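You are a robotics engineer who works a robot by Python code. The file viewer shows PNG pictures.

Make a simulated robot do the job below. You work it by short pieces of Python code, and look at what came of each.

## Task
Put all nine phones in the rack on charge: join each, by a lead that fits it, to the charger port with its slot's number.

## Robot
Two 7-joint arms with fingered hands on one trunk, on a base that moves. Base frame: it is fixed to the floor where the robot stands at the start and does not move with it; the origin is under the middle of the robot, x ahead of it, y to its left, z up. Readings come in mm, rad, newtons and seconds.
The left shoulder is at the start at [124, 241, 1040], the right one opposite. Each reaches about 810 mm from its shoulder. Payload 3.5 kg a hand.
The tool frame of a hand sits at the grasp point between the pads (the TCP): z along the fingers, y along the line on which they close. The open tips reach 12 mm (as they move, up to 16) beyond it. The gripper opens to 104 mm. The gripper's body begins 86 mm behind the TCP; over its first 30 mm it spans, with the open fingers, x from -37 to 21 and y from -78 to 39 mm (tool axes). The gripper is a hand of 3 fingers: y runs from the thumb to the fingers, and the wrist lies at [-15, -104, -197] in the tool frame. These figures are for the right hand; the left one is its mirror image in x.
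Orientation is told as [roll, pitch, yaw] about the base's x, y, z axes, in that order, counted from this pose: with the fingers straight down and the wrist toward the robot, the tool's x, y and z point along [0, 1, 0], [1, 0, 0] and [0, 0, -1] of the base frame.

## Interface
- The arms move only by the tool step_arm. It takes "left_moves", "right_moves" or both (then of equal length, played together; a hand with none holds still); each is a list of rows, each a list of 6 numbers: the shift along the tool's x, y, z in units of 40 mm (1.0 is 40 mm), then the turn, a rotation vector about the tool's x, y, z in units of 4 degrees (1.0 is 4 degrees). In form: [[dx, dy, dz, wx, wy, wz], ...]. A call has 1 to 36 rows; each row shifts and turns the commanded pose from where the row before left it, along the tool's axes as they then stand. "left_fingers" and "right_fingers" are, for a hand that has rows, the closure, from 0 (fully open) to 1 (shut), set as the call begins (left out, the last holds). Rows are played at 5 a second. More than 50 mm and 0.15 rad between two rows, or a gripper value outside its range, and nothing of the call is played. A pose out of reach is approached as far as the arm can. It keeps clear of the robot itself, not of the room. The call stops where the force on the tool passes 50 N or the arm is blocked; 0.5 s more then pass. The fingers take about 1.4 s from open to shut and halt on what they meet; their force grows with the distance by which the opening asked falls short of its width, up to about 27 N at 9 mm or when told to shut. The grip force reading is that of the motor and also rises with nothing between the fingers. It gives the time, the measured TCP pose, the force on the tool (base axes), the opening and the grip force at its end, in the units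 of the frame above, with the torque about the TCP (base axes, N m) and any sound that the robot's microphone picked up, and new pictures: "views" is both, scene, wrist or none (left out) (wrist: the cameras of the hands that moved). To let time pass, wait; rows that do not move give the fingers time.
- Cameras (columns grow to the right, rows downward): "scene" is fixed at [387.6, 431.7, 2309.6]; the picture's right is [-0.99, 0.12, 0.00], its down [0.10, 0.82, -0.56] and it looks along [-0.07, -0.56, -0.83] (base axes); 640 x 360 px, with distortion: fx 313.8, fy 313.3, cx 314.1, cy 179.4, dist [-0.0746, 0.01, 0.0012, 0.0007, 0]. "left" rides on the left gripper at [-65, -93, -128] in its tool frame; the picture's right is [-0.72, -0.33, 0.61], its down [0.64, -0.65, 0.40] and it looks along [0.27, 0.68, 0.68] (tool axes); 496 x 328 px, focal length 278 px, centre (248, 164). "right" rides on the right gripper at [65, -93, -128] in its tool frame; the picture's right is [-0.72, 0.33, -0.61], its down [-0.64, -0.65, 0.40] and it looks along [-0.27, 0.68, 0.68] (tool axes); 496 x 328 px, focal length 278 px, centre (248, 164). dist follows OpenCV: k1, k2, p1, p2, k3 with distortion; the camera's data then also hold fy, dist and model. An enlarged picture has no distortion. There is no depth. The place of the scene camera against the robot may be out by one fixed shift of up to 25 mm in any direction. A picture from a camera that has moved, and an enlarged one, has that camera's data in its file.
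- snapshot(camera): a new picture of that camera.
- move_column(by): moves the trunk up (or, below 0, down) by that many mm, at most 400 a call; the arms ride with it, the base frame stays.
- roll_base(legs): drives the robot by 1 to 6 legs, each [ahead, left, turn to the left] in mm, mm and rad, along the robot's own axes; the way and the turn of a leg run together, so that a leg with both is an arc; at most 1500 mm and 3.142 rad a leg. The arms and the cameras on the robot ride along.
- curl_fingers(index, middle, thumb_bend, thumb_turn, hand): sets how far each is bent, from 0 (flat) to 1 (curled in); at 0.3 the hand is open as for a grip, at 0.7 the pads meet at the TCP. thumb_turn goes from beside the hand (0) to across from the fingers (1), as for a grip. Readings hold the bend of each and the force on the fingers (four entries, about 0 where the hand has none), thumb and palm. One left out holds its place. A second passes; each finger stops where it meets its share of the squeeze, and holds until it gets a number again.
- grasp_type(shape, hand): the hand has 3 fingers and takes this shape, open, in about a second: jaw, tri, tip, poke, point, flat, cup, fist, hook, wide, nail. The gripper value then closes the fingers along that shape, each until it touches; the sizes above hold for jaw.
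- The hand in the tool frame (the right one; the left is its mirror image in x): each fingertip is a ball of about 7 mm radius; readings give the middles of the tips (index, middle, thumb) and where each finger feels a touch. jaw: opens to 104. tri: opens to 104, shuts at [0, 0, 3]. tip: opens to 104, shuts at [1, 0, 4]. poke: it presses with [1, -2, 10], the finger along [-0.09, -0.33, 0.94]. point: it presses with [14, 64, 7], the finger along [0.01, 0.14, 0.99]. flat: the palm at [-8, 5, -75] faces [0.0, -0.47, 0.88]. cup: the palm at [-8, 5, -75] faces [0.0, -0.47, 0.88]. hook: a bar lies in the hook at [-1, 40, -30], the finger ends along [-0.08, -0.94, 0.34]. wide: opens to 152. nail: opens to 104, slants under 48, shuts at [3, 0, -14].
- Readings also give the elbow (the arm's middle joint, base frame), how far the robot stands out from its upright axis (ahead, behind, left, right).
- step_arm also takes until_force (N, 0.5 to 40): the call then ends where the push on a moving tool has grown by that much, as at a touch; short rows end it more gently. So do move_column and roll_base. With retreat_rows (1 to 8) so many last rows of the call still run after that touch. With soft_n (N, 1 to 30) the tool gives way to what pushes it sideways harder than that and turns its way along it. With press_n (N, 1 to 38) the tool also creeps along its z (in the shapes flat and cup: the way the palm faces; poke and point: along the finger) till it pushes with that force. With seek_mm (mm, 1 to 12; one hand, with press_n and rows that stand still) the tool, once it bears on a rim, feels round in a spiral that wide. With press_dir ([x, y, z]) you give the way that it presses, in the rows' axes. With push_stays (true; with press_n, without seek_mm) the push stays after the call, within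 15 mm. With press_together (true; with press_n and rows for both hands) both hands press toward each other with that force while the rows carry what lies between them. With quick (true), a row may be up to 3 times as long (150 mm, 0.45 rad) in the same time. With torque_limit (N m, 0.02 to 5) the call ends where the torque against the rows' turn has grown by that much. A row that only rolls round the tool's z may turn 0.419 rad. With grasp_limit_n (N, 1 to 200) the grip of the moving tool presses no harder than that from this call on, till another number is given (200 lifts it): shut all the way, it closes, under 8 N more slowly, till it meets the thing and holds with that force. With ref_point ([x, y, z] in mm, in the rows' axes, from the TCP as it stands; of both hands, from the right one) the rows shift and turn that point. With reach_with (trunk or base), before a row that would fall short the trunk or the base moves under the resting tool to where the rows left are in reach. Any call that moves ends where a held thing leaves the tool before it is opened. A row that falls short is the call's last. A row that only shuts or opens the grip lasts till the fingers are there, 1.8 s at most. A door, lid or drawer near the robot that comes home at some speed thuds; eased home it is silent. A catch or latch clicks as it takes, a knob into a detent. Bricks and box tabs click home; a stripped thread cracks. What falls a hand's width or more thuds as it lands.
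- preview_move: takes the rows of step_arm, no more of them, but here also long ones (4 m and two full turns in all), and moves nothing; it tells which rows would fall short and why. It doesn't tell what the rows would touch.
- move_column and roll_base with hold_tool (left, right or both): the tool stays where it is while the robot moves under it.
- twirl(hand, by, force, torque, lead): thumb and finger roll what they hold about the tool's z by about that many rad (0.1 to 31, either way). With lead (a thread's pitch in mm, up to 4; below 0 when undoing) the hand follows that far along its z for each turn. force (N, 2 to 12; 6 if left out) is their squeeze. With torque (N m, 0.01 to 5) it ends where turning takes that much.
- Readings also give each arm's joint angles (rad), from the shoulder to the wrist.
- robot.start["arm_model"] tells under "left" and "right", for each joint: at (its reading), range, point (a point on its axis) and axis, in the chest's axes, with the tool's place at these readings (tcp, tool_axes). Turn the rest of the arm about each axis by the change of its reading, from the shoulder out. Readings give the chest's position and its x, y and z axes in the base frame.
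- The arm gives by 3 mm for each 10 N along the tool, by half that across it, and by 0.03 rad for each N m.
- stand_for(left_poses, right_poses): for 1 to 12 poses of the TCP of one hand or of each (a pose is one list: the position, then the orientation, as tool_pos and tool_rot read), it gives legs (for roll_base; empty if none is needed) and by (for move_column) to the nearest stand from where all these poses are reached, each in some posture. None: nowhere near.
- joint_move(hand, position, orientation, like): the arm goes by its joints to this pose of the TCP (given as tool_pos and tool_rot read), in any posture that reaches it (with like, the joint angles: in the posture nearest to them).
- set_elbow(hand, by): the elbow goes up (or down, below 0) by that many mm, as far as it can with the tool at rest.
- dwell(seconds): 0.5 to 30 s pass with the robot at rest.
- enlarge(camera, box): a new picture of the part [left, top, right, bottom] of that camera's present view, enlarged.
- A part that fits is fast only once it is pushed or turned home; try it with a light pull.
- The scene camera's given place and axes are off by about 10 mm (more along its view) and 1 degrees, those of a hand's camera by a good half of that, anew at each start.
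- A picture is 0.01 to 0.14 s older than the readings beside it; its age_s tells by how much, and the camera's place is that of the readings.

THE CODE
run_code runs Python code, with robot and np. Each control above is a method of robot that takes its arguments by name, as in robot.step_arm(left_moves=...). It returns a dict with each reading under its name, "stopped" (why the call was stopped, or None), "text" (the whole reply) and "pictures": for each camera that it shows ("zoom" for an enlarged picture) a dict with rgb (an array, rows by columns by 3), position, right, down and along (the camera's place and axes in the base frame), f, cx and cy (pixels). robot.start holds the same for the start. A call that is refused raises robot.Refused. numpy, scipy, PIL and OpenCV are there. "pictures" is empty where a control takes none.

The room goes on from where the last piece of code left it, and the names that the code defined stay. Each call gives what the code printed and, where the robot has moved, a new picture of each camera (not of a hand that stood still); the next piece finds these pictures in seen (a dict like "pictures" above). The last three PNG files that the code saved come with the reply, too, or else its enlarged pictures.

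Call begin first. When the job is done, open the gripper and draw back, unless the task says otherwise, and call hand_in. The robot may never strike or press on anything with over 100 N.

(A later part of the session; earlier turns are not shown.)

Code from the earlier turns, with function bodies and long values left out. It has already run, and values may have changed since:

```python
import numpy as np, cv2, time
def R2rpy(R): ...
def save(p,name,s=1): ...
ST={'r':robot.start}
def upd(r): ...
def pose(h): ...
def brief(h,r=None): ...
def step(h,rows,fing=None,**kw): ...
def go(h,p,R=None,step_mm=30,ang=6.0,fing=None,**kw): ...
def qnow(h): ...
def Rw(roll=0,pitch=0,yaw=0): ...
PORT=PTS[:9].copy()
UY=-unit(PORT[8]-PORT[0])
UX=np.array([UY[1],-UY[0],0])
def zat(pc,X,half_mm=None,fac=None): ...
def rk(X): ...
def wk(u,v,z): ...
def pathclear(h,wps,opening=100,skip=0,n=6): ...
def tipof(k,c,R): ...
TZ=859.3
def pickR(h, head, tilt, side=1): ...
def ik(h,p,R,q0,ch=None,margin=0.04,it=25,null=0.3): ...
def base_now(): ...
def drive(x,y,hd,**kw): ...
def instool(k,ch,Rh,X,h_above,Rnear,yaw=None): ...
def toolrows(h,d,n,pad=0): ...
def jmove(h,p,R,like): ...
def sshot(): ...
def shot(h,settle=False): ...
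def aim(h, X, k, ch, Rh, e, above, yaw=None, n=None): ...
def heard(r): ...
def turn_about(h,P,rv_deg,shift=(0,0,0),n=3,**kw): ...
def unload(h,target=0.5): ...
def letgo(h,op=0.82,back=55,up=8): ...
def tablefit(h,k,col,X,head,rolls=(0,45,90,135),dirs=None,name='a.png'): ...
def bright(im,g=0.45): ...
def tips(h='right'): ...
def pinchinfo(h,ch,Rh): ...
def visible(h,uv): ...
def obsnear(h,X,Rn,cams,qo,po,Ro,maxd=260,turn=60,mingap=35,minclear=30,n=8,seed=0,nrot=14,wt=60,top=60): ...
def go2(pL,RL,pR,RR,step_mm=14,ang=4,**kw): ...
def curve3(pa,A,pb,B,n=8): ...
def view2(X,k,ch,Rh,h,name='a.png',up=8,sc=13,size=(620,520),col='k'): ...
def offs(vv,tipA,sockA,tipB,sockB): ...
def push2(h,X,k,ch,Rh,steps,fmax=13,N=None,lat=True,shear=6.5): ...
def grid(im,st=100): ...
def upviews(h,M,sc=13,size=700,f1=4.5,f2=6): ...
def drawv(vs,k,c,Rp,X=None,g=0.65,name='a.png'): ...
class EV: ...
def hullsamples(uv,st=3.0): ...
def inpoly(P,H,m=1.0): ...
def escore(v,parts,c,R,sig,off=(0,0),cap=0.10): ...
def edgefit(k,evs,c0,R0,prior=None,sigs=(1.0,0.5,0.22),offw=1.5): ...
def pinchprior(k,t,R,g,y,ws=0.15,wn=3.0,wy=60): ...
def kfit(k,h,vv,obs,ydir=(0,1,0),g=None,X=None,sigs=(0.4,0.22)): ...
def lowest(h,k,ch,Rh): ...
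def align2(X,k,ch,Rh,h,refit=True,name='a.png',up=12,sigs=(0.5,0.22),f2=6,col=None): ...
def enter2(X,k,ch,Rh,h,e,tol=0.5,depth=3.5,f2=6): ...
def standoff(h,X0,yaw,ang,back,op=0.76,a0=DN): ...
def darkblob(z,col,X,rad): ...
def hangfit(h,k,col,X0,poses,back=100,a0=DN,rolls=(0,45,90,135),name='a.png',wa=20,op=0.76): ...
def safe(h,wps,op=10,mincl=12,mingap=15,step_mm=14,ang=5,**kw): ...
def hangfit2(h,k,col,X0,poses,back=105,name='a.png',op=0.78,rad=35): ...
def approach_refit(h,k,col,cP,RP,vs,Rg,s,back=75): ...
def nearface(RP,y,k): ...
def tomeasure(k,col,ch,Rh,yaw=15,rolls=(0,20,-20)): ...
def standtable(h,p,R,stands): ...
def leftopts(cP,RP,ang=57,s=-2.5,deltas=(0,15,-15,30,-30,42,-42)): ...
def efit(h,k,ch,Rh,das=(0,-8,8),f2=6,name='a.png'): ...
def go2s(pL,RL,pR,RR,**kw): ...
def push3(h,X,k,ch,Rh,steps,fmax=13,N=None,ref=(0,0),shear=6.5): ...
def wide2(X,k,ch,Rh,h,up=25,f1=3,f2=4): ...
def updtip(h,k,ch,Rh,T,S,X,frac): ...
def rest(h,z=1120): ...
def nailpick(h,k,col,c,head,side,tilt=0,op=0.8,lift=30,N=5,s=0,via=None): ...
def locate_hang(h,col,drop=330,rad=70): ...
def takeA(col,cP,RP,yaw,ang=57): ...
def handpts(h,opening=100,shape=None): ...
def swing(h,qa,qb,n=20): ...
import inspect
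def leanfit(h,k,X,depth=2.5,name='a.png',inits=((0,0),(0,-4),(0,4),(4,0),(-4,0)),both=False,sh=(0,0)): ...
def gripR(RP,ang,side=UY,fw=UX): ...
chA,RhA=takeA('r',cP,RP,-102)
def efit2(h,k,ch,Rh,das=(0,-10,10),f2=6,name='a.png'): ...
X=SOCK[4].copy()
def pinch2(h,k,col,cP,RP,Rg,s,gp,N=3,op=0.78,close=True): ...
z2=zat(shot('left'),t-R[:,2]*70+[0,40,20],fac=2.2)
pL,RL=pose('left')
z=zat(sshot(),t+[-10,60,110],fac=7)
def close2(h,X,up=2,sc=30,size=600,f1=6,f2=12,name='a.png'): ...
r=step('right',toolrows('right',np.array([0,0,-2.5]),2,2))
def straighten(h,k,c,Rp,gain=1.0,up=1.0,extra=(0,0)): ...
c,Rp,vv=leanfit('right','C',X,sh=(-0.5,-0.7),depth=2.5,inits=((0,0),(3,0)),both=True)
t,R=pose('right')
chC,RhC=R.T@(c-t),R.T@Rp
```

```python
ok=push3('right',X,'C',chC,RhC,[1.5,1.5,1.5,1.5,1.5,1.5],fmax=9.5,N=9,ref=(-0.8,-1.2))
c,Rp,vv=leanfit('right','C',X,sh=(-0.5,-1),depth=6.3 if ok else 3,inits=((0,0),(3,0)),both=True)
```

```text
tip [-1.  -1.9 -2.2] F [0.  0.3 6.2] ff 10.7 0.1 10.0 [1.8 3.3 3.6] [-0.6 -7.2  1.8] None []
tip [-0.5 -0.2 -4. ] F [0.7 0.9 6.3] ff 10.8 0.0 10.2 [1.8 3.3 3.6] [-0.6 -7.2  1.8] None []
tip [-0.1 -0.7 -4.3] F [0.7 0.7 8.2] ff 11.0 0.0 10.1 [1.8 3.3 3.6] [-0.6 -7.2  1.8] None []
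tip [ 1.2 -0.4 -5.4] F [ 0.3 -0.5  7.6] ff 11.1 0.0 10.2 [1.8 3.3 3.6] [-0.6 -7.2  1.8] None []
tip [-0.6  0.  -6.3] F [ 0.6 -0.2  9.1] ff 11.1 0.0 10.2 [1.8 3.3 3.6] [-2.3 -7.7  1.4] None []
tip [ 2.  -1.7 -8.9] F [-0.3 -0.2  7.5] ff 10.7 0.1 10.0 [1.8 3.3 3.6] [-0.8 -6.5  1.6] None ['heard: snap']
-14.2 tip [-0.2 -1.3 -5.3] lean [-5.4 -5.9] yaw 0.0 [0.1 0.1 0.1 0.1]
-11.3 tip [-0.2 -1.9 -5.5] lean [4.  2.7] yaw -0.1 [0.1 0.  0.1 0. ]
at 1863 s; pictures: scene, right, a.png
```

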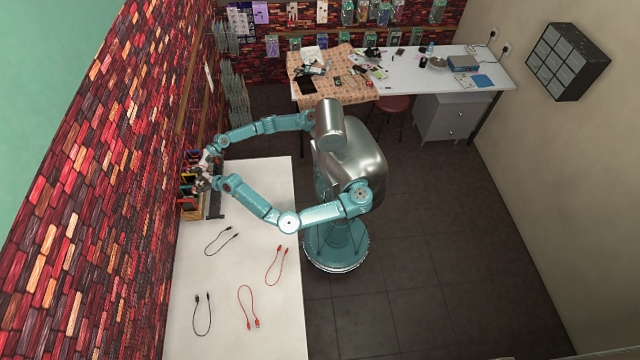

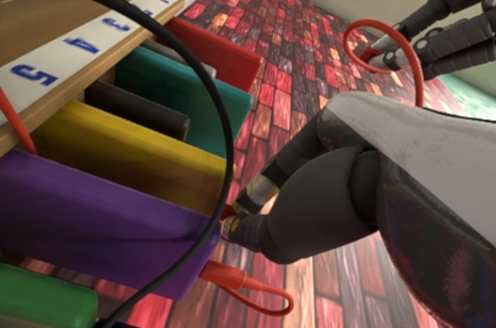

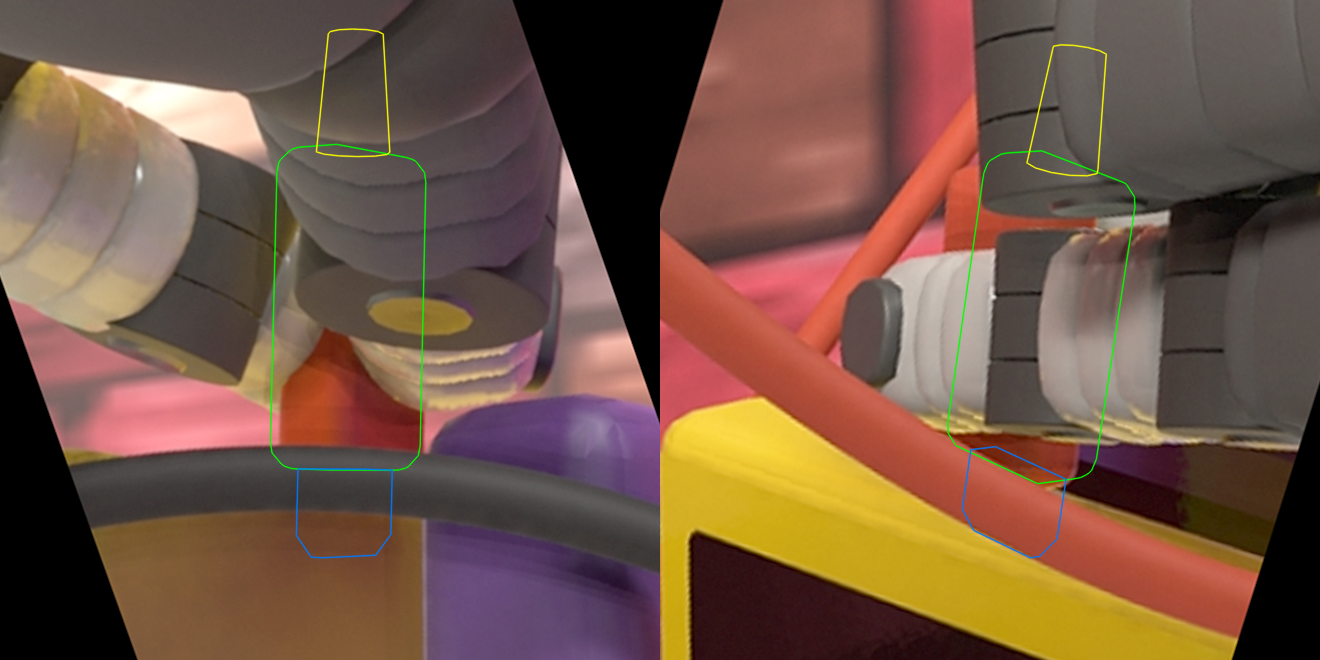

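```python
unload('right')
pL,RL=pose('left'); r=safe('left',[(np.array([830,-420,1200.]),RL),(np.array([850,-470,1270.]),RL)],op=10,step_mm=10); print(r['left_wrist_force'],qnow('left'))
r=step('right',[[0.0]*6]*4,0.86); t,R=pose('right'); r=go('right',t-R[:,2]*55+[0,0,3],None,6,until_force=3); brief('right')
t,R=pose('right'); z=zat(sshot(),t+[20,30,50],fac=8); z2=zat(shot('right'),X+[0,0,50],fac=1.3)
save(np.hstack([bright(z['rgb'][:328],0.8),bright(z2['rgb'],0.8)]),'a.png',1.25)
```

```text
unload [0.2, 0.1, 2.7]
unload [1.2, -0.1, 1.5]
unload [-0.1, -0.1, -0.4]
Traceback (most recent call last):
  File "code324", line 2, in <module>
    pL,RL=pose('left'); r=safe('left',[(np.array([830,-420,1200.]),RL),(np.array([850,-470,1270.]),RL)],op=10,step_mm=10); print(r['left_wrist_force'],qnow('left'))
                          ~~~~^^^^^^^^^^^^^^^^^^^^^^^^^^^^^^^^^^^^^^^^^^^^^^^^^^^^^^^^^^^^^^^^^^^^^^^^^^^^^^^^^^^^^^^^^^^
  File "code213", line 10, in safe
    if e>4 or cl<mincl or g<mingap: raise RuntimeError(f'{h} path: err {e:.1f} clear {cl:.0f} gap {g:.0f} q {q}')
                                    ^^^^^^^^^^^^^^^^^^^^^^^^^^^^^^^^^^^^^^^^^^^^^^^^^^^^^^^^^^^^^^^^^^^^^^^^^^^^^
RuntimeError: left path: err 30.1 clear 98 gap 113 q [ 2.06 -0.36 -1.57  0.4   1.67 -0.55 -1.06]
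at 1865 s; pictures: scene
```

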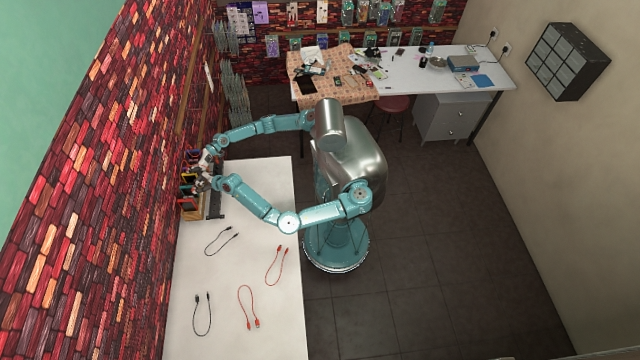

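```python
pL,RL=pose('left'); r=safe('left',[(np.array([820,-395,1190.]),RL),(np.array([825,-420,1255.]),Rw(62,-3,-80))],op=10,step_mm=10); print(r['left_wrist_force'],qnow('left'),tips('left')[2])
z=zat(sshot(),X+[-20,40,90],fac=8); ims=[bright(z['rgb'][:328],0.8)]
r=step('right',[[0.0]*6]*4,0.86); t,R=pose('right'); r=go('right',t-R[:,2]*55+[0,0,3],None,6,until_force=3); brief('right'); print(tips('left')[2])
z2=zat(shot('right'),X+[0,0,50],fac=1.3); ims.append(bright(z2['rgb'],0.8))
save(np.hstack(ims),'a.png',1.25)
```

```text
[-0.2, -0.4, -0.6] [ 1.96 -0.2  -1.28  0.55  1.51 -0.67 -1.24] [8.0, 0.0, 0.1, 0.1, 7.9, 0.0]
right t 1873.3 pos [ 831.9 -561.5 1062.3] rpy [-71.1  -9.7  94.7] F [0.2 0.5 0.2] w 16.4 gf 0.1 stop None
[7.9, 0.0, 0.0, 0.0, 8.0, 0.0]
at 1873 s; pictures: scene, right, left, a.png
```

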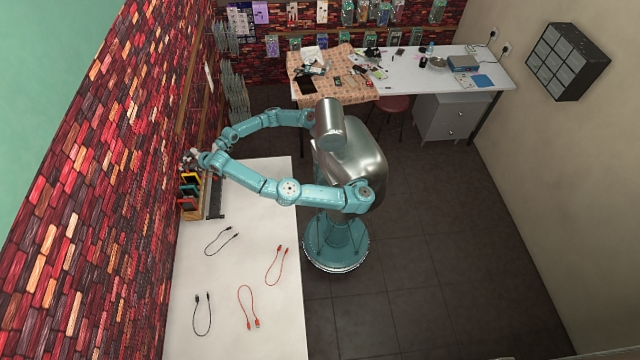

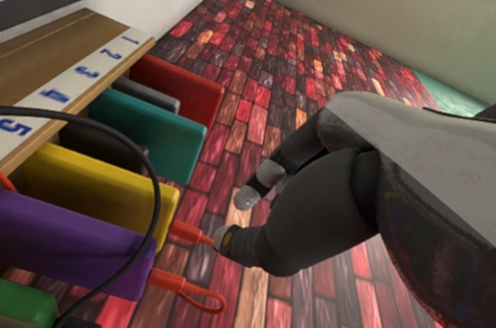

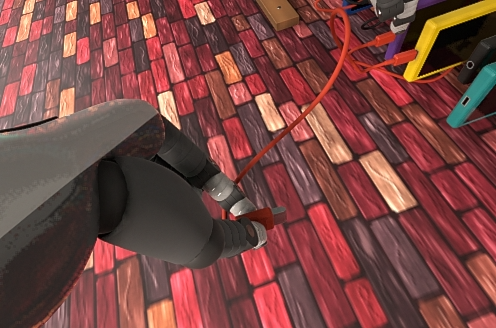

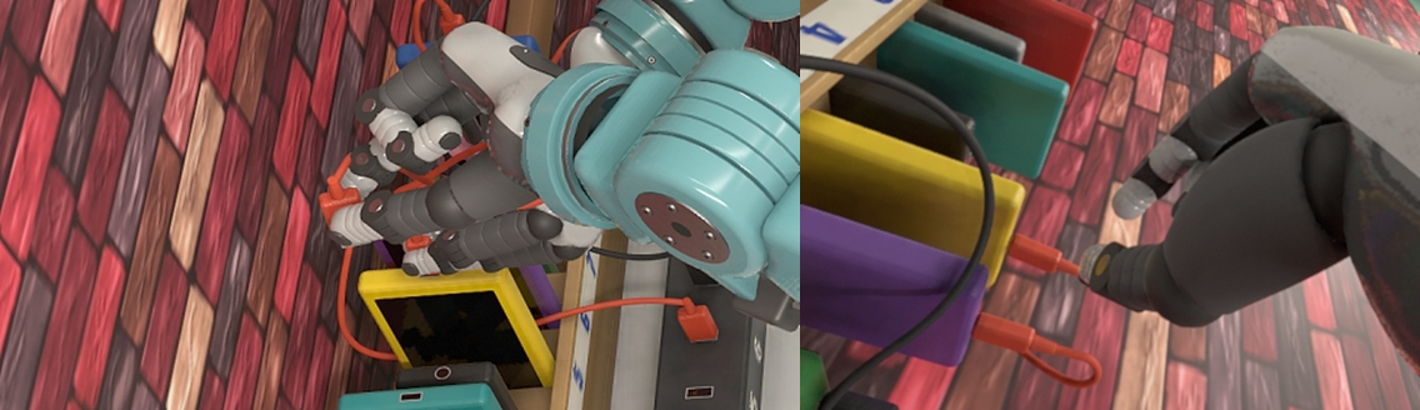

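```python
t,R=pose('right'); r=safe('right',[(t+[-70,-15,30],R),(np.array([668,-660,1110.]),Rw(-60,-4,88)),(np.array([560,-765,1130.]),Rw(-35,0,65))],op=20,step_mm=18)
X=PORT[4].copy(); pI,RI=instool('A',chA,RhA,X,25,pose('left')[1]); print(pI,np.degrees(R2rpy(RI)))
r=safe('left',[(np.array([715,-480,1190.]),RI)],op=10,step_mm=12)
drive(104,-505,0,hold_tool='left')
r=safe('left',[(np.array([690,-600,1160.]),RI)],op=10,step_mm=12); brief('left')
za=zat(shot('right'),wk(40,-150,1060),fac=2); zb=zat(shot('left'),wk(80,-150,1040),fac=1.3)
save(np.hstack([bright(za['rgb'],0.8),bright(zb['rgb'],0.8)]),'a.png',1.3)
```

```text
[ 775.3  -551.39  949.15] [ 60.     0.   -91.23]
base [104.8, -504.7, -0.006] None
left t 1888.3 pos [ 690.4 -599.4 1159.7] rpy [ 59.9  -0.2 -91. ] F [-1.   0.5  0.3] w 0.1 gf 5.4 stop None
at 1888 s; pictures: scene, right, left, a.png
```

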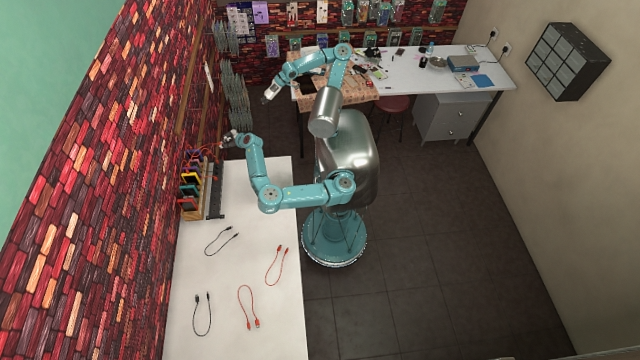

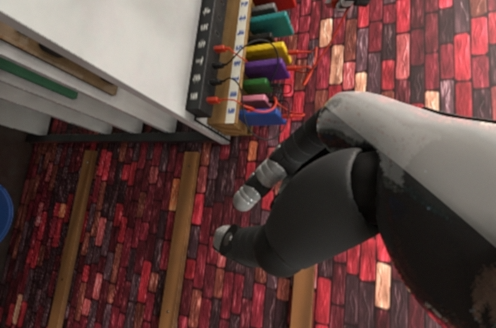

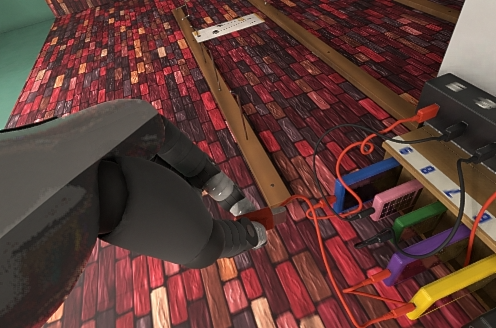

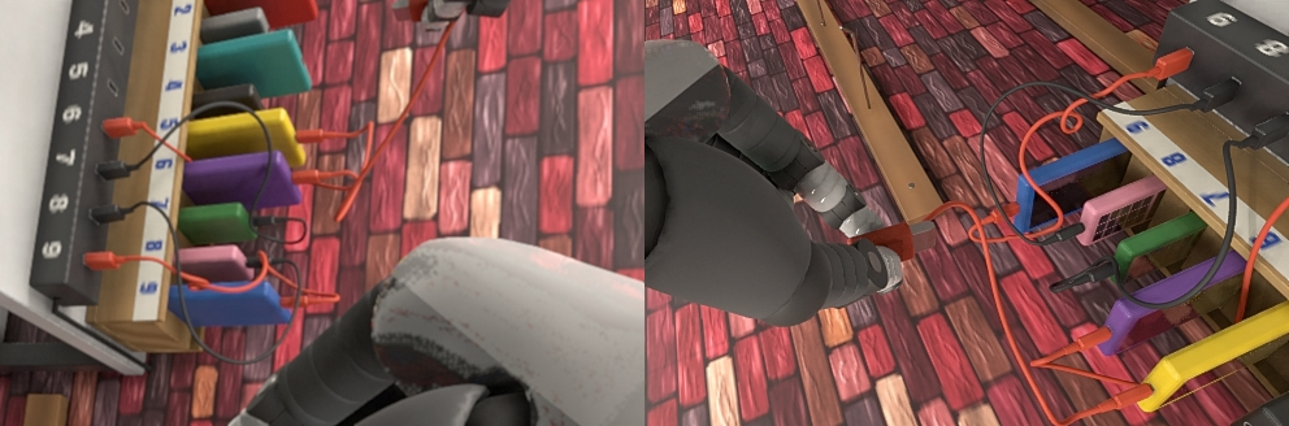

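```python
r=safe('left',[(np.array([720,-575,1060.]),RI),(pI+[-12,0,25],RI),(pI,RI)],op=10,step_mm=12,mincl=6); brief('left'); print(tips('left'))
OBSP=np.array([732,-742,962.])-PORT[5]; OBSR=Rw(-31,-6,66)
pO=X+OBSP+[-10,0,0]; r=safe('right',[(pO+[-70,-40,70],OBSR),(pO,OBSR)],op=20,step_mm=20); brief('right')
e,chA,RhA,vv=align2(X,'A',chA,RhA,'left')
```

```text
left t 1892.9 pos [ 774.9 -552.7  951.1] rpy [ 59.8   0.3 -91.3] F [ 0.6 -0.3  0.5] w 0.1 gf 6.0 stop None
([[-0.6, 8.0, 4.8], [8.3, -2.1, -58.8], [0.3, -8.8, 2.7]], 0.1, [7.9, 0.0, 0.0, 0.0, 8.1, 0.0], [[-0.6, 5.0, 4.2], None, [0.3, -4.4, 3.2]])
right t 1897.5 pos [ 722.4 -702.7  963. ] rpy [-31.2  -6.   66.1] F [-0.2 -0.1 -1. ] w 16.4 gf 0.1 stop None
to socket [ -3.02   0.5  -27.8 ] readings [  0.1   1.4 -26.9] lean [-3.1 -4. ] yaw 1.5 score -60 [([0.15, -0.21], 0.91), ([1.07, 0.05], 0.97)] shift [1.  0.  0.8]
at 1897 s; pictures: scene, right, left, a.png
```

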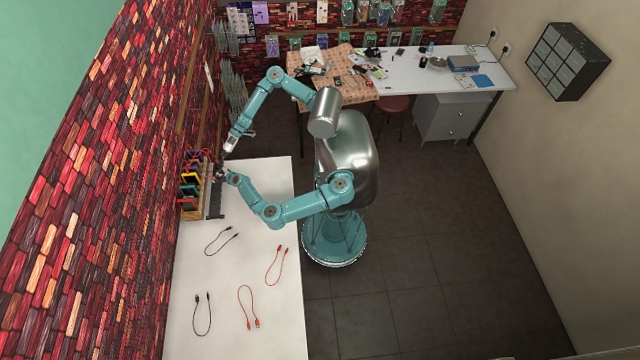

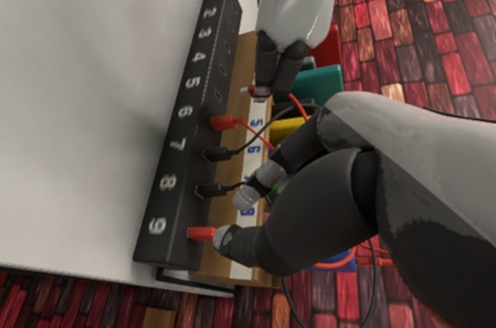

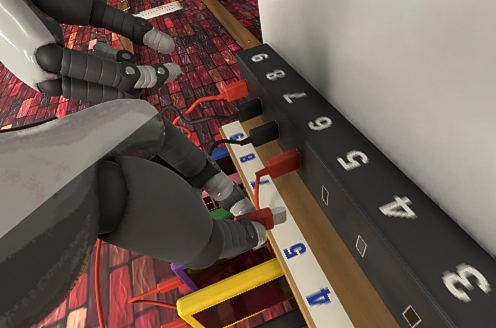

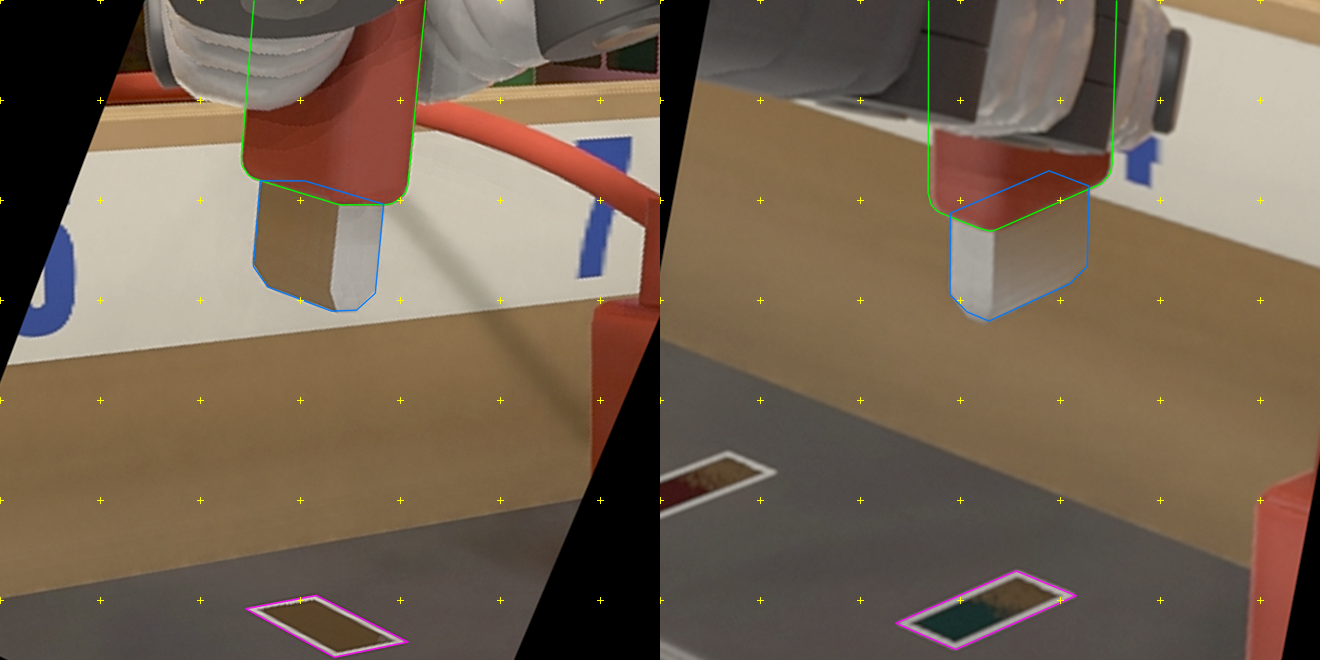

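```python
r,ang=aim('left',X,'A',chA,RhA,e,12); e,chA,RhA,vv=align2(X,'A',chA,RhA,'left',name=None)
ok,chA,RhA=enter2(X,'A',chA,RhA,'left',e)
if ok:
    t,R=pose('left'); ref=(rk(t+R@tipof('A',chA,RhA))-rk(X))[:2]*0.5
    ok2=push3('left',X,'A',chA,RhA,[2,2,2],fmax=5,ref=ref)
    c,Rp,vv=leanfit('left','A',X,depth=3,inits=((0,0),),both=True,name='b.png')
```

```text
to socket [ -0.44  -1.6  -10.88] readings [ -0.1  -1.8 -11. ] lean [-0.6 -1. ] yaw 0.0 score -61 [([0.26, -0.18], 0.9), ([0.29, 0.56], 0.96)] shift [0.  0.2 0.1]
to socket [ 0.01  1.48 -2.11] readings [-0.5  0.4 -2.4] lean [-0.1  0.7] yaw 0.5 score -56 [([-0.09, -0.31], 0.8), ([0.02, 0.88], 0.7)] shift [-0.1  0.2  0.1]
to socket [-1.11 -0.49 -1.92] readings [-0.8 -0.6 -1.4] lean [-0.1  0.7] yaw 0.1 score -56 [([0.02, -0.14], 0.84), ([0.16, 0.07], 0.79)] shift [ 0.2 -0.   0. ]
to socket [-0.12 -0.73 -2.94] readings [ 0.4 -0.2 -1.7] lean [-0.1  0.6] yaw 0.6 score -59 [([0.29, 0.11], 0.8), ([0.13, -0.68], 0.91)] shift [ 0.3 -0.2 -0.1]
tip [-1.1  1.2 -1.4] F [0.9, -0.6, 2.1] ([[-0.6, 8.0, 4.8], [8.3, -2.1, -58.8], [0.3, -8.8, 2.7]], 0.1, [8.2, 0.1, 0.0, 0.1, 7.8, 0.1], [[-2.1, 3.9, 3.9], None, [-0.5, -4.2, 4.0]]) []
tip by readings [-0.12  0.39 -1.21] lean [-0.1  0.7]
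tip [-1.5  1.1 -2.2] F [0.5 0.3 3.4] ff 8.2 0.0 7.8 [-0.6  8.   4.8] [ 0.3 -8.8  2.7] None []
tip [-1.8 -1.4 -6.2] F [ 0.7 -0.7  5.5] ff 8.1 0.1 7.9 [-1.4  8.9  4.7] [ 1.6 -9.   2.6] None []
-34.1 tip [-0.5 -0.1 -3.2] lean [ 0.3 -2.7] yaw -0.2 [ 0.6  0.6 -0.  -0.6]
at 1904 s; pictures: scene, left, a.png, b.png
```

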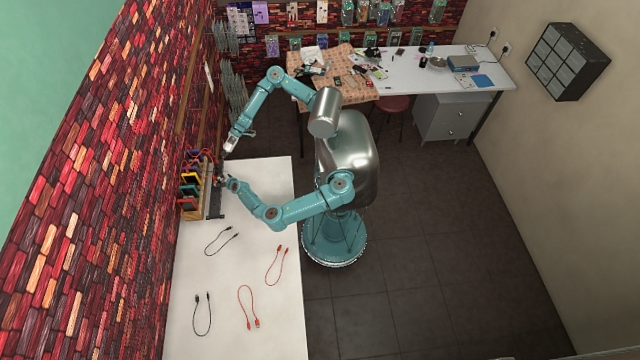

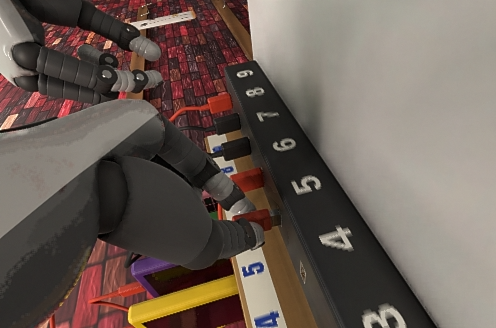

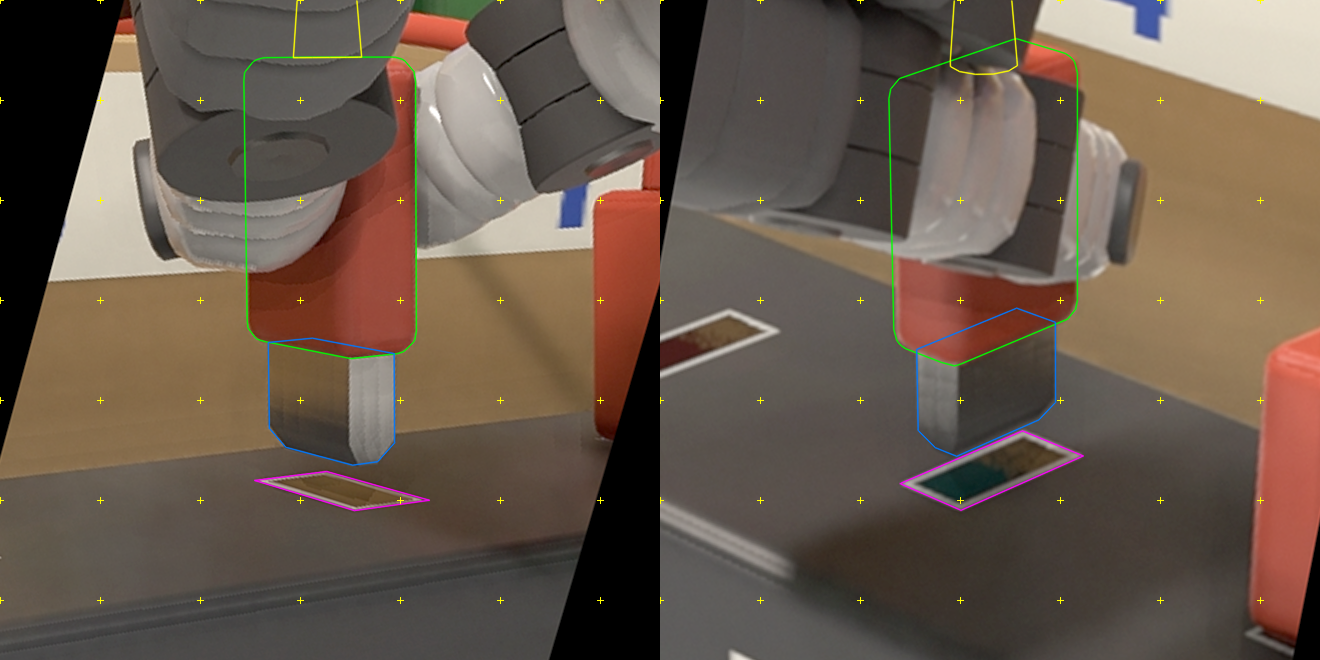

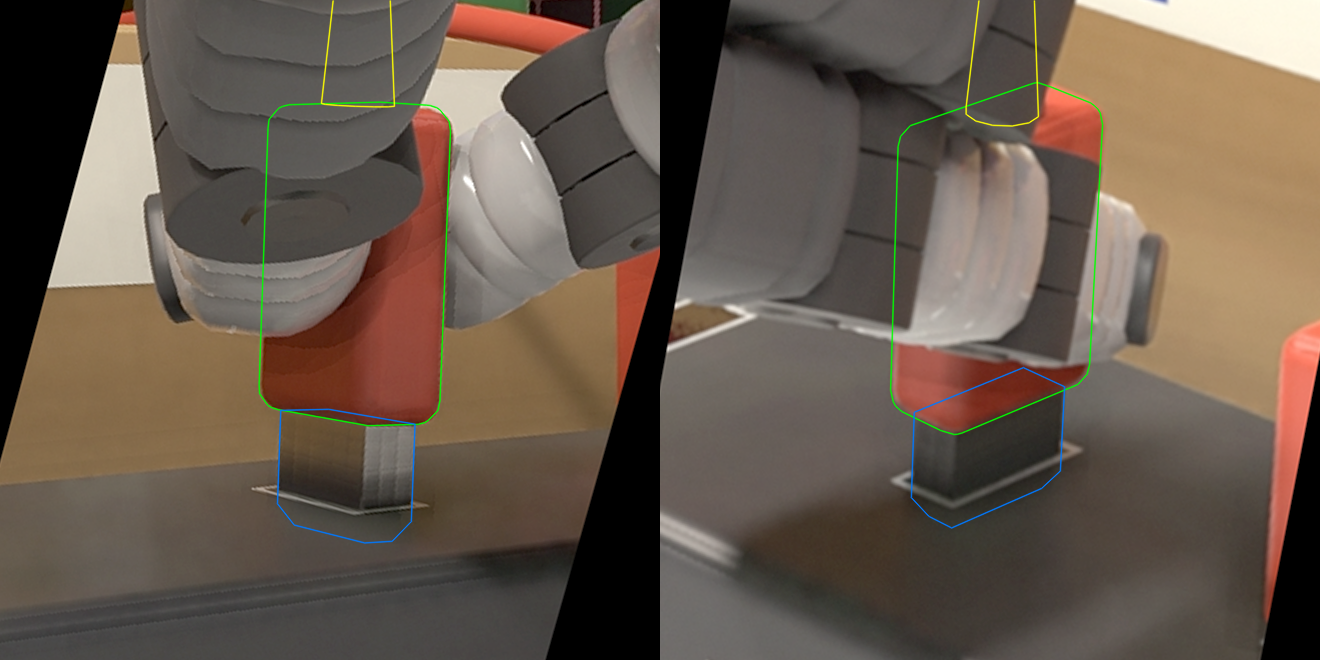

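```python
ok2=push3('left',X,'A',chA,RhA,[2,2,2,2,1.5,1.5,1.5,1.5],fmax=11,N=10,ref=(-0.7,0.5))
vv,ims=view2(X,'A',chA,RhA,'left','b.png',up=10)
```

```text
tip [-0.8  0.2 -6.2] F [-0.5 -1.6  6.6] ff 11.1 0.0 10.3 [-1.4  8.9  4.7] [ 1.6 -9.   2.6] None []
tip [-1.3 -1.4 -6.1] F [-0.5 -0.9  7.7] ff 11.3 0.0 10.8 [-1.4  8.9  4.7] [ 1.3 -8.5  2.9] None []
tip [-0.9  1.2 -7.1] F [-0.3 -1.6  9.5] ff 11.8 0.0 10.9 [-2.3  9.3  5. ] [ 0.1 -8.7  2.4] None []
tip [  0.1   0.8 -10.7] F [-0.4 -1.4  8.7] ff 11.7 0.0 11.0 [-2.3  9.3  5. ] [ 0.1 -8.7  2.4] None ['heard: snap']
tip by readings [  0.36   0.01 -10.76] lean [0.1 0.9]
at 1907 s; pictures: scene, left, b.png
```

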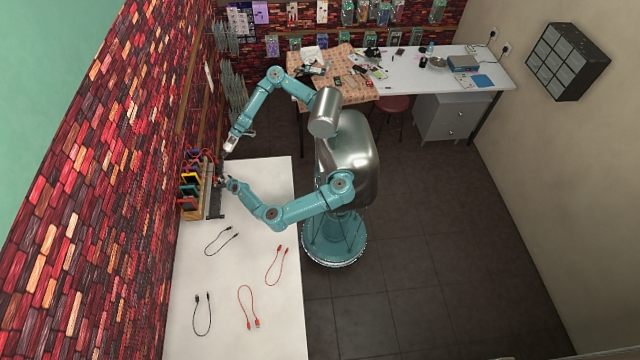

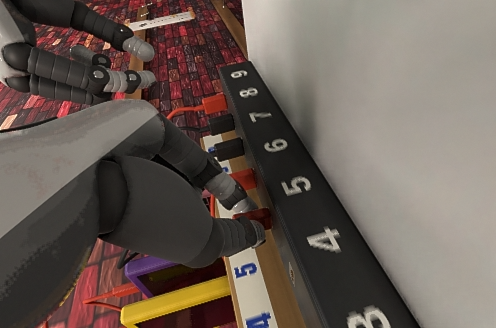

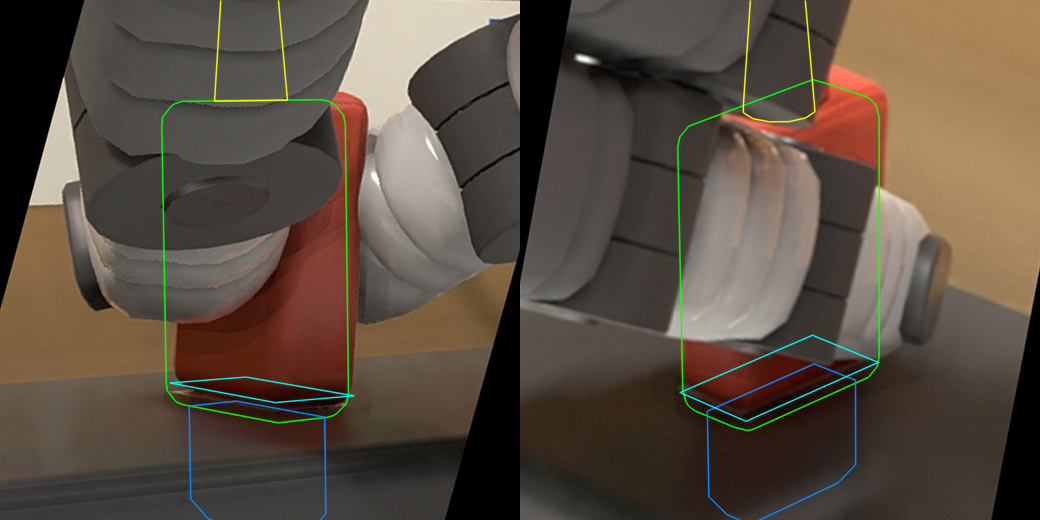

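```python
r=letgo('left',op=0.85,back=60,up=8)
t,R=pose('left'); r=safe('left',[(t+np.array([-60,60,70]),R)],op=20); brief('left')
t,R=pose('right'); r=safe('right',[(t+np.array([-110,-40,110]),R)],op=20,step_mm=20)
za=zat(sshot(),wk(60,-130,980),fac=7); zb=zat(shot('left'),wk(70,-130,990),fac=1.7)
save(np.hstack([bright(za['rgb'][:328],0.8),bright(zb['rgb'],0.8)]),'a.png',1.25)
```

```text
unload [1.1, -2.1, 1.8]
unload [0.0, 0.3, -0.3]
left t 1913.0 pos [ 724.2 -543.8  956.8] rpy [ 56.1  -4.6 -92.9] F [0.4 0.3 0.4] w 13.6 gf 0.1 stop None
left t 1915.0 pos [ 666.9 -483.2 1025.3] rpy [ 56.   -4.6 -93. ] F [-0.7  0.6  0. ] w 13.6 gf 0.0 stop None
at 1917 s; pictures: scene, right, left, a.png
```

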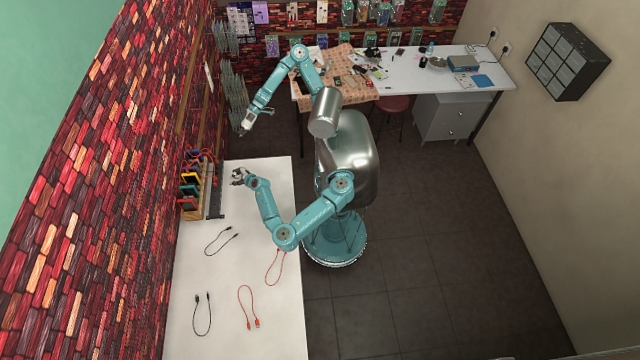

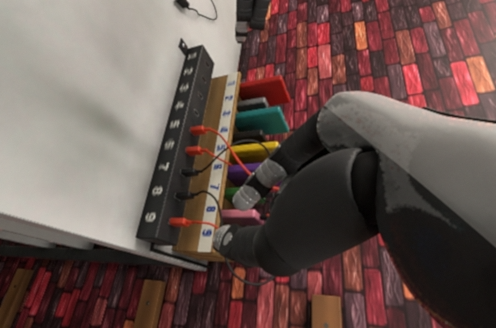

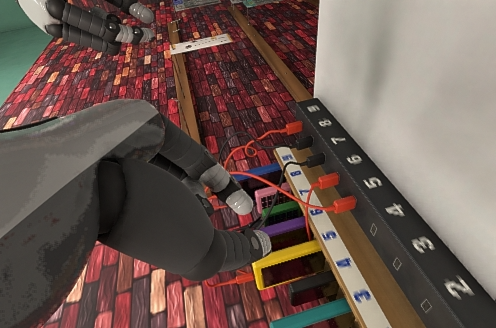

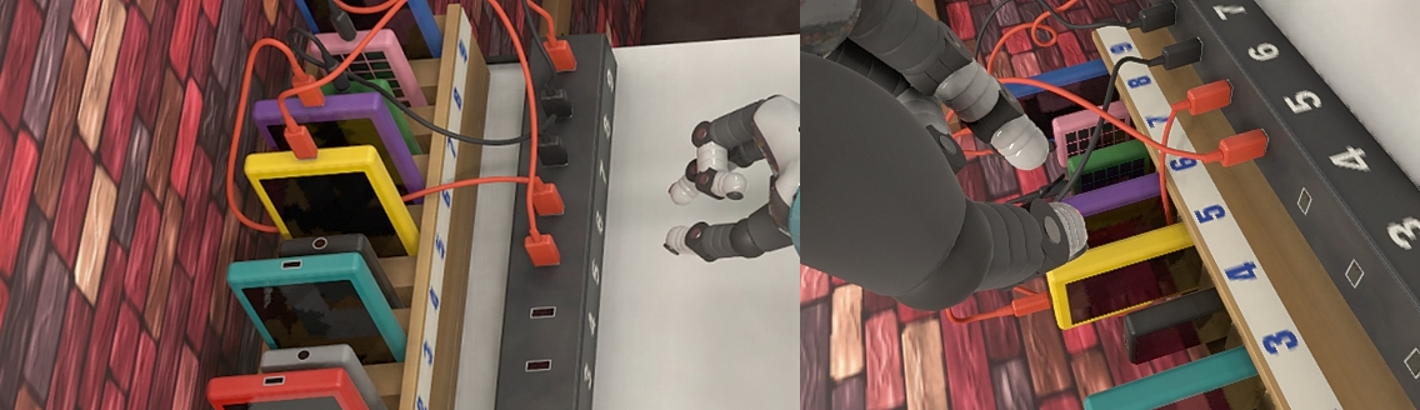

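```python
rest('left'); rest('right'); drive(100,-250,0)
z=zat(sshot(),np.array([700,-280,TZ]),fac=8); save(grid(z['rgb']),'b.png',1.3)
cB,RB,vs=tablefit('right','B','k',np.array([680,-272,TZ+4.]),210,rolls=(0,45))
```

```text
base [100.4, -256.3, -0.009] None
-513 [ 676.16 -267.07  866.43] [-143.37   13.84   38.61] [ 0.01 -0.24 -0.26  0.22]
-513 [ 676.2  -267.16  866.34] [-143.12   13.32   39.44] [-0.1  -0.18 -0.25  0.44]
at 1931 s; pictures: scene, right, left, b.png, a.png
```

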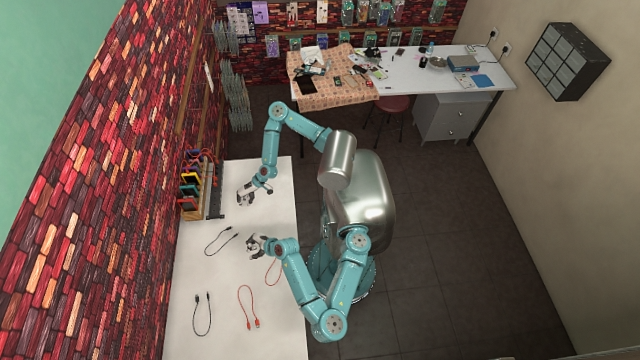

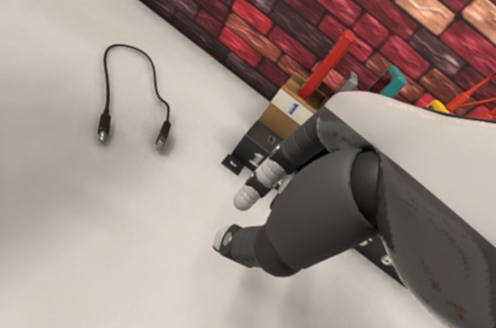

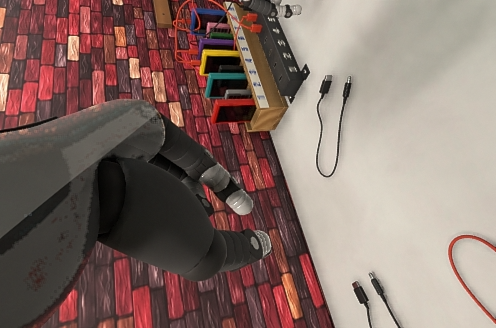

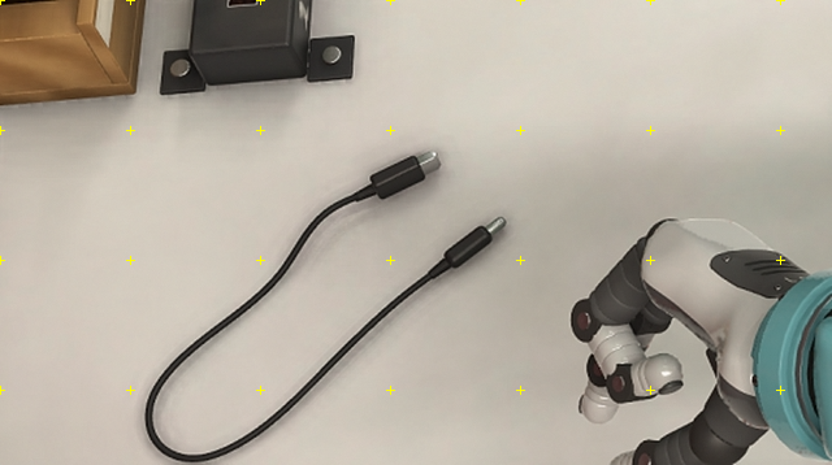

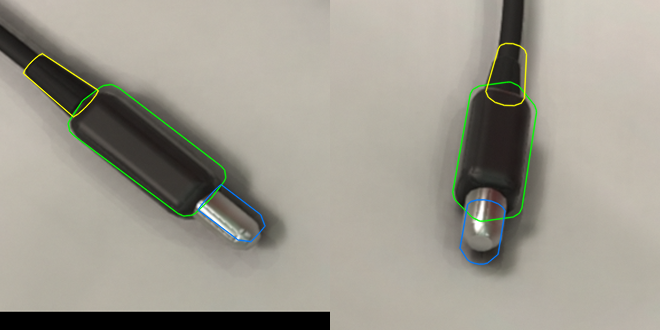

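```python
cB=np.array([676.0,-266.5,864.5]); hB=-146
for side in (1,-1):
    Rg=pickR('right',hB,0,side); pg=cB+[0,0,-10]
    print(side,np.degrees(R2rpy(Rg)).round(),standtable('right',pg,Rg,[(-256,0,280),(-330,0,280),(-400,0,280),(-330,0.3,280),(-50,-0.2,280),(60,-0.2,280),(120,-0.3,280)]))
```

```text
1 [  0.   0. 124.] [None, None, None, (0.7, 1.22), None, None, None]
-1 [  0.   0. -56.] [(0.23, 1.7), None, None, (0.29, 1.72), (0.43, 1.58), (0.44, 1.48), (0.57, -1.43)]
at 1931 s; pictures: none, as the robot has not moved
```

```python
rest('right'); drive(90,120,-0.3); b=base_now()
if abs(b[0]-100)>6: drive(100,b[1],b[2])
cB2,RB2,vs=tablefit('right','B','k',cB,hB,rolls=(0,45),dirs=([(-0.15,0.25,1),(-0.25,-0.3,1),(0.1,0.3,1)],[(-0.5,0.9,0.9),(-0.9,0.5,0.9),(-0.9,-0.5,0.9)]),name='b.png'); print(qnow('right'))
```

```text
base [87.8, 75.5, 0.01] stopped in leg 1: the robot was blocked (the scanner: something stands in an arm's way); the commanded pose is now the measured one
base [100.0, 73.9, 0.014] None
-458 [ 676.97 -266.56  864.74] [-142.68   11.67   29.57] [ 0.29 -0.27 -0.36  0.21]
-457 [ 677.98 -266.07  863.32] [-142.06   12.69   34.74] [ 0.33 -0.07 -0.39  0.05]
[-0.61  1.63  0.41  1.64  1.99 -0.39 -0.23]
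at 1948 s; pictures: scene, right, left, b.png
```

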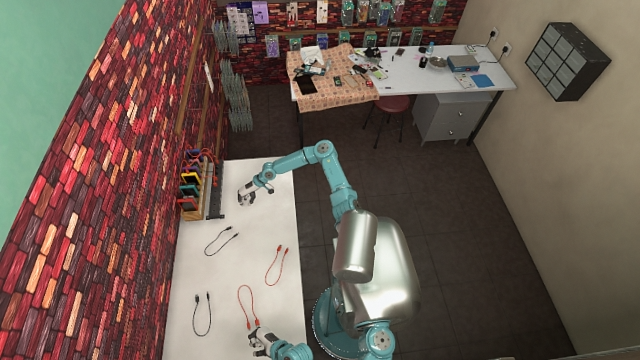

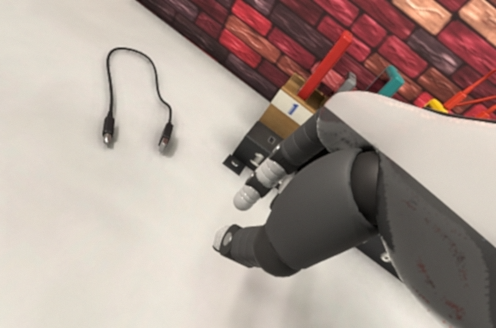

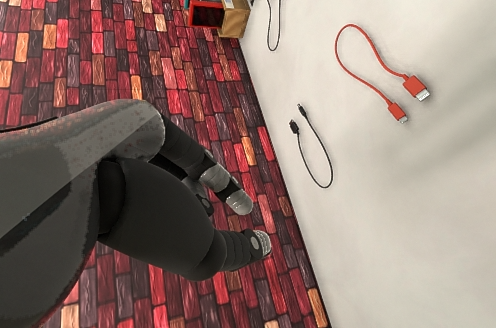

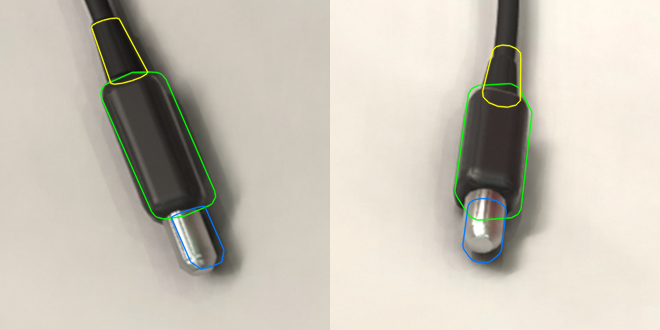

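```python
print(ST['r']['left_elbow'],ST['r']['stands out'],qnow('left'),ST['r']['left_wrist_force'])
Rg=pickR('right',hB,0,-1); print(standtable('right',cB+[0,0,-10],Rg,[(74,-0.3,280),(50,-0.35,280),(30,-0.4,280),(74,-0.4,280)]))
z=shot('left'); save(z['rgb'],'a.png')
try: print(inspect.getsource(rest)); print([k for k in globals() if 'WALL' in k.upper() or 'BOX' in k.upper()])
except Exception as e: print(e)
```

```text
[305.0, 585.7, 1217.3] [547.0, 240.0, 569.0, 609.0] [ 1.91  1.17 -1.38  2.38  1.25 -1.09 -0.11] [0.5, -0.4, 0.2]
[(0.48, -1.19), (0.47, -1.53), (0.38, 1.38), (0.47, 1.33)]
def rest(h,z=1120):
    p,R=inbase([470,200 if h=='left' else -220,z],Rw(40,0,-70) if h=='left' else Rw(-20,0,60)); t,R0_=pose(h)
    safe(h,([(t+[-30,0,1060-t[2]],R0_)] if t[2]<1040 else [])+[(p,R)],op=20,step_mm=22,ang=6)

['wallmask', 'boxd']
at 1948 s; pictures: a.png
```

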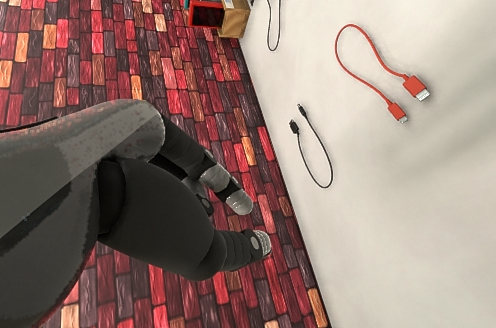

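```python
rest('right'); drive(100,74,-0.3); print(ST['r']['left_elbow'],qnow('right'))
cB=np.array([676.0,-266.8,864.5]); hB=-146
nailpick('right','B','k',cB,hB,-1,tilt=0,op=0.83,s=0,via=Rw(10,0,-20)); brief('right'); print(qnow('right'))
```

```text
base [101.3, 73.1, -0.301] None
[453.4, 497.1, 1217.2] [-0.45  2.12  0.84  2.14  1.76 -0.79 -0.13]
Traceback (most recent call last):
  File "code335", line 3, in <module>
    nailpick('right','B','k',cB,hB,-1,tilt=0,op=0.83,s=0,via=Rw(10,0,-20)); brief('right'); print(qnow('right'))
    ~~~~~~~~^^^^^^^^^^^^^^^^^^^^^^^^^^^^^^^^^^^^^^^^^^^^^^^^^^^^^^^^^^^^^^
  File "code248", line 6, in nailpick
    if e>2: raise RuntimeError(f'no reach {e:.1f} {q}')
            ^^^^^^^^^^^^^^^^^^^^^^^^^^^^^^^^^^^^^^^^^^^
RuntimeError: no reach 112.0 [-1.11  2.53  0.8   1.72  0.97 -0.82  2.08]
at 1954 s; pictures: scene, right, left
```

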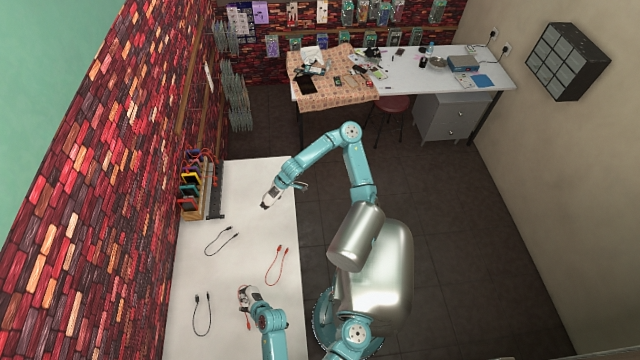

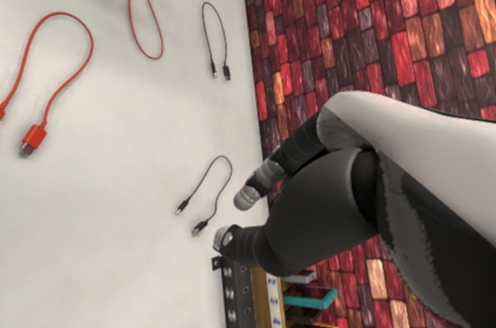

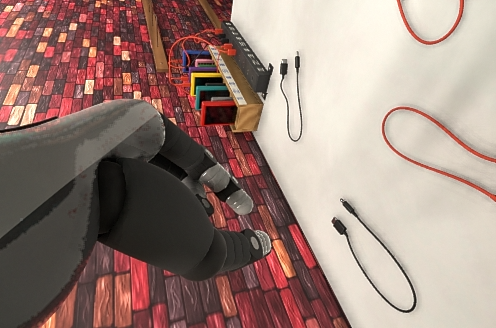

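```python
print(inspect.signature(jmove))
p,R=np.array([620,-300,1060.]),Rw(0,0,10); res=ik('right',p,R,np.array([0.7,0.9,-0.4,1.9,1.0,-1.2,0.0])) if False else None
r=upd(robot.joint_move(hand='right',position=p.tolist(),orientation=[float(x) for x in R2rpy(R)],like=[0.9,0.8,-0.5,1.9,1.1,-1.3,0.1])); brief('right'); print(qnow('right'))
Rg=pickR('right',hB,0,-1); pg=cB+[0,0,-10]; top=pg+[0,0,110]
print(pathclear('right',[(top+[0,0,40],Rw(10,0,-20)),(top,Rg),(pg+[0,0,25],Rg),(pg,Rg)],20))
```

```text
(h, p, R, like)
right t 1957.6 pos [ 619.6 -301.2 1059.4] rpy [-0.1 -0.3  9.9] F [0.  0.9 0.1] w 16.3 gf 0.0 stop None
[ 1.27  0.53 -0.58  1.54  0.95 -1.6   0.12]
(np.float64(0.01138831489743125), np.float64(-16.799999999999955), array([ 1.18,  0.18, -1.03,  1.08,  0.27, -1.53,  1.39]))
at 1958 s; pictures: scene, right
```

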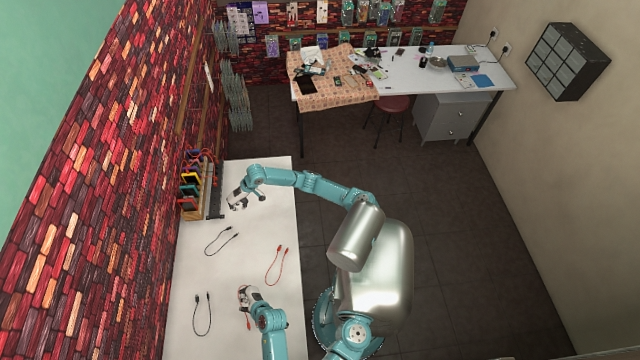

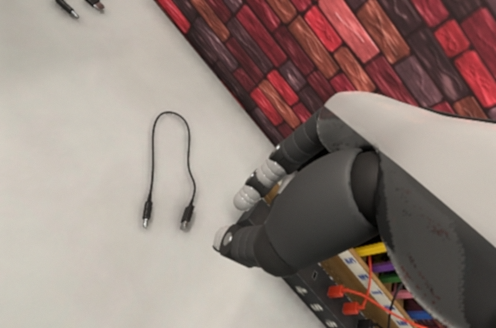

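```python
nailpick('right','B','k',cB,hB,-1,tilt=0,op=0.83,s=0,via=Rw(10,0,-20)); brief('right'); print(qnow('right'))
```

```text
on table [ 2.34  2.24 -0.8 ] [0.3, 0.3, 1.6] None ([[3.3, 16.0, -13.6], [-9.0, -4.3, -46.8], [2.1, -17.4, -15.2]], 18.6, [1.0, 0.1, 0.0, 0.0, 0.3, 0.0])
shut [ 1.04  1.14 -1.2 ] [0.0, -1.0, 2.8] ([[4.3, 9.0, -14.6], [-9.3, -2.9, -57.0], [3.5, -11.4, -15.8]], 6.7, [6.6, 0.0, 0.0, 0.0, 3.6, 0.0], [[5.0, 7.6, -10.1], None, [2.2, -4.8, -15.4]])
lifted None ([[4.3, 9.0, -14.6], [-9.3, -2.9, -57.0], [3.5, -11.4, -15.8]], 6.4, [3.3, 0.1, 0.0, 0.0, 3.3, 0.0], [[3.6, 4.2, -12.9], None, [3.5, -5.2, -15.0]])
right t 1971.5 pos [ 674.3 -267.5  881.3] rpy [  0.1  -0.2 -56. ] F [ 0.3 -0.2 -0.1] w 6.4 gf 4.8 stop None
[ 1.1   0.13 -0.8   1.15  0.09 -1.62  1.24]
at 1972 s; pictures: scene, right, a.png
```

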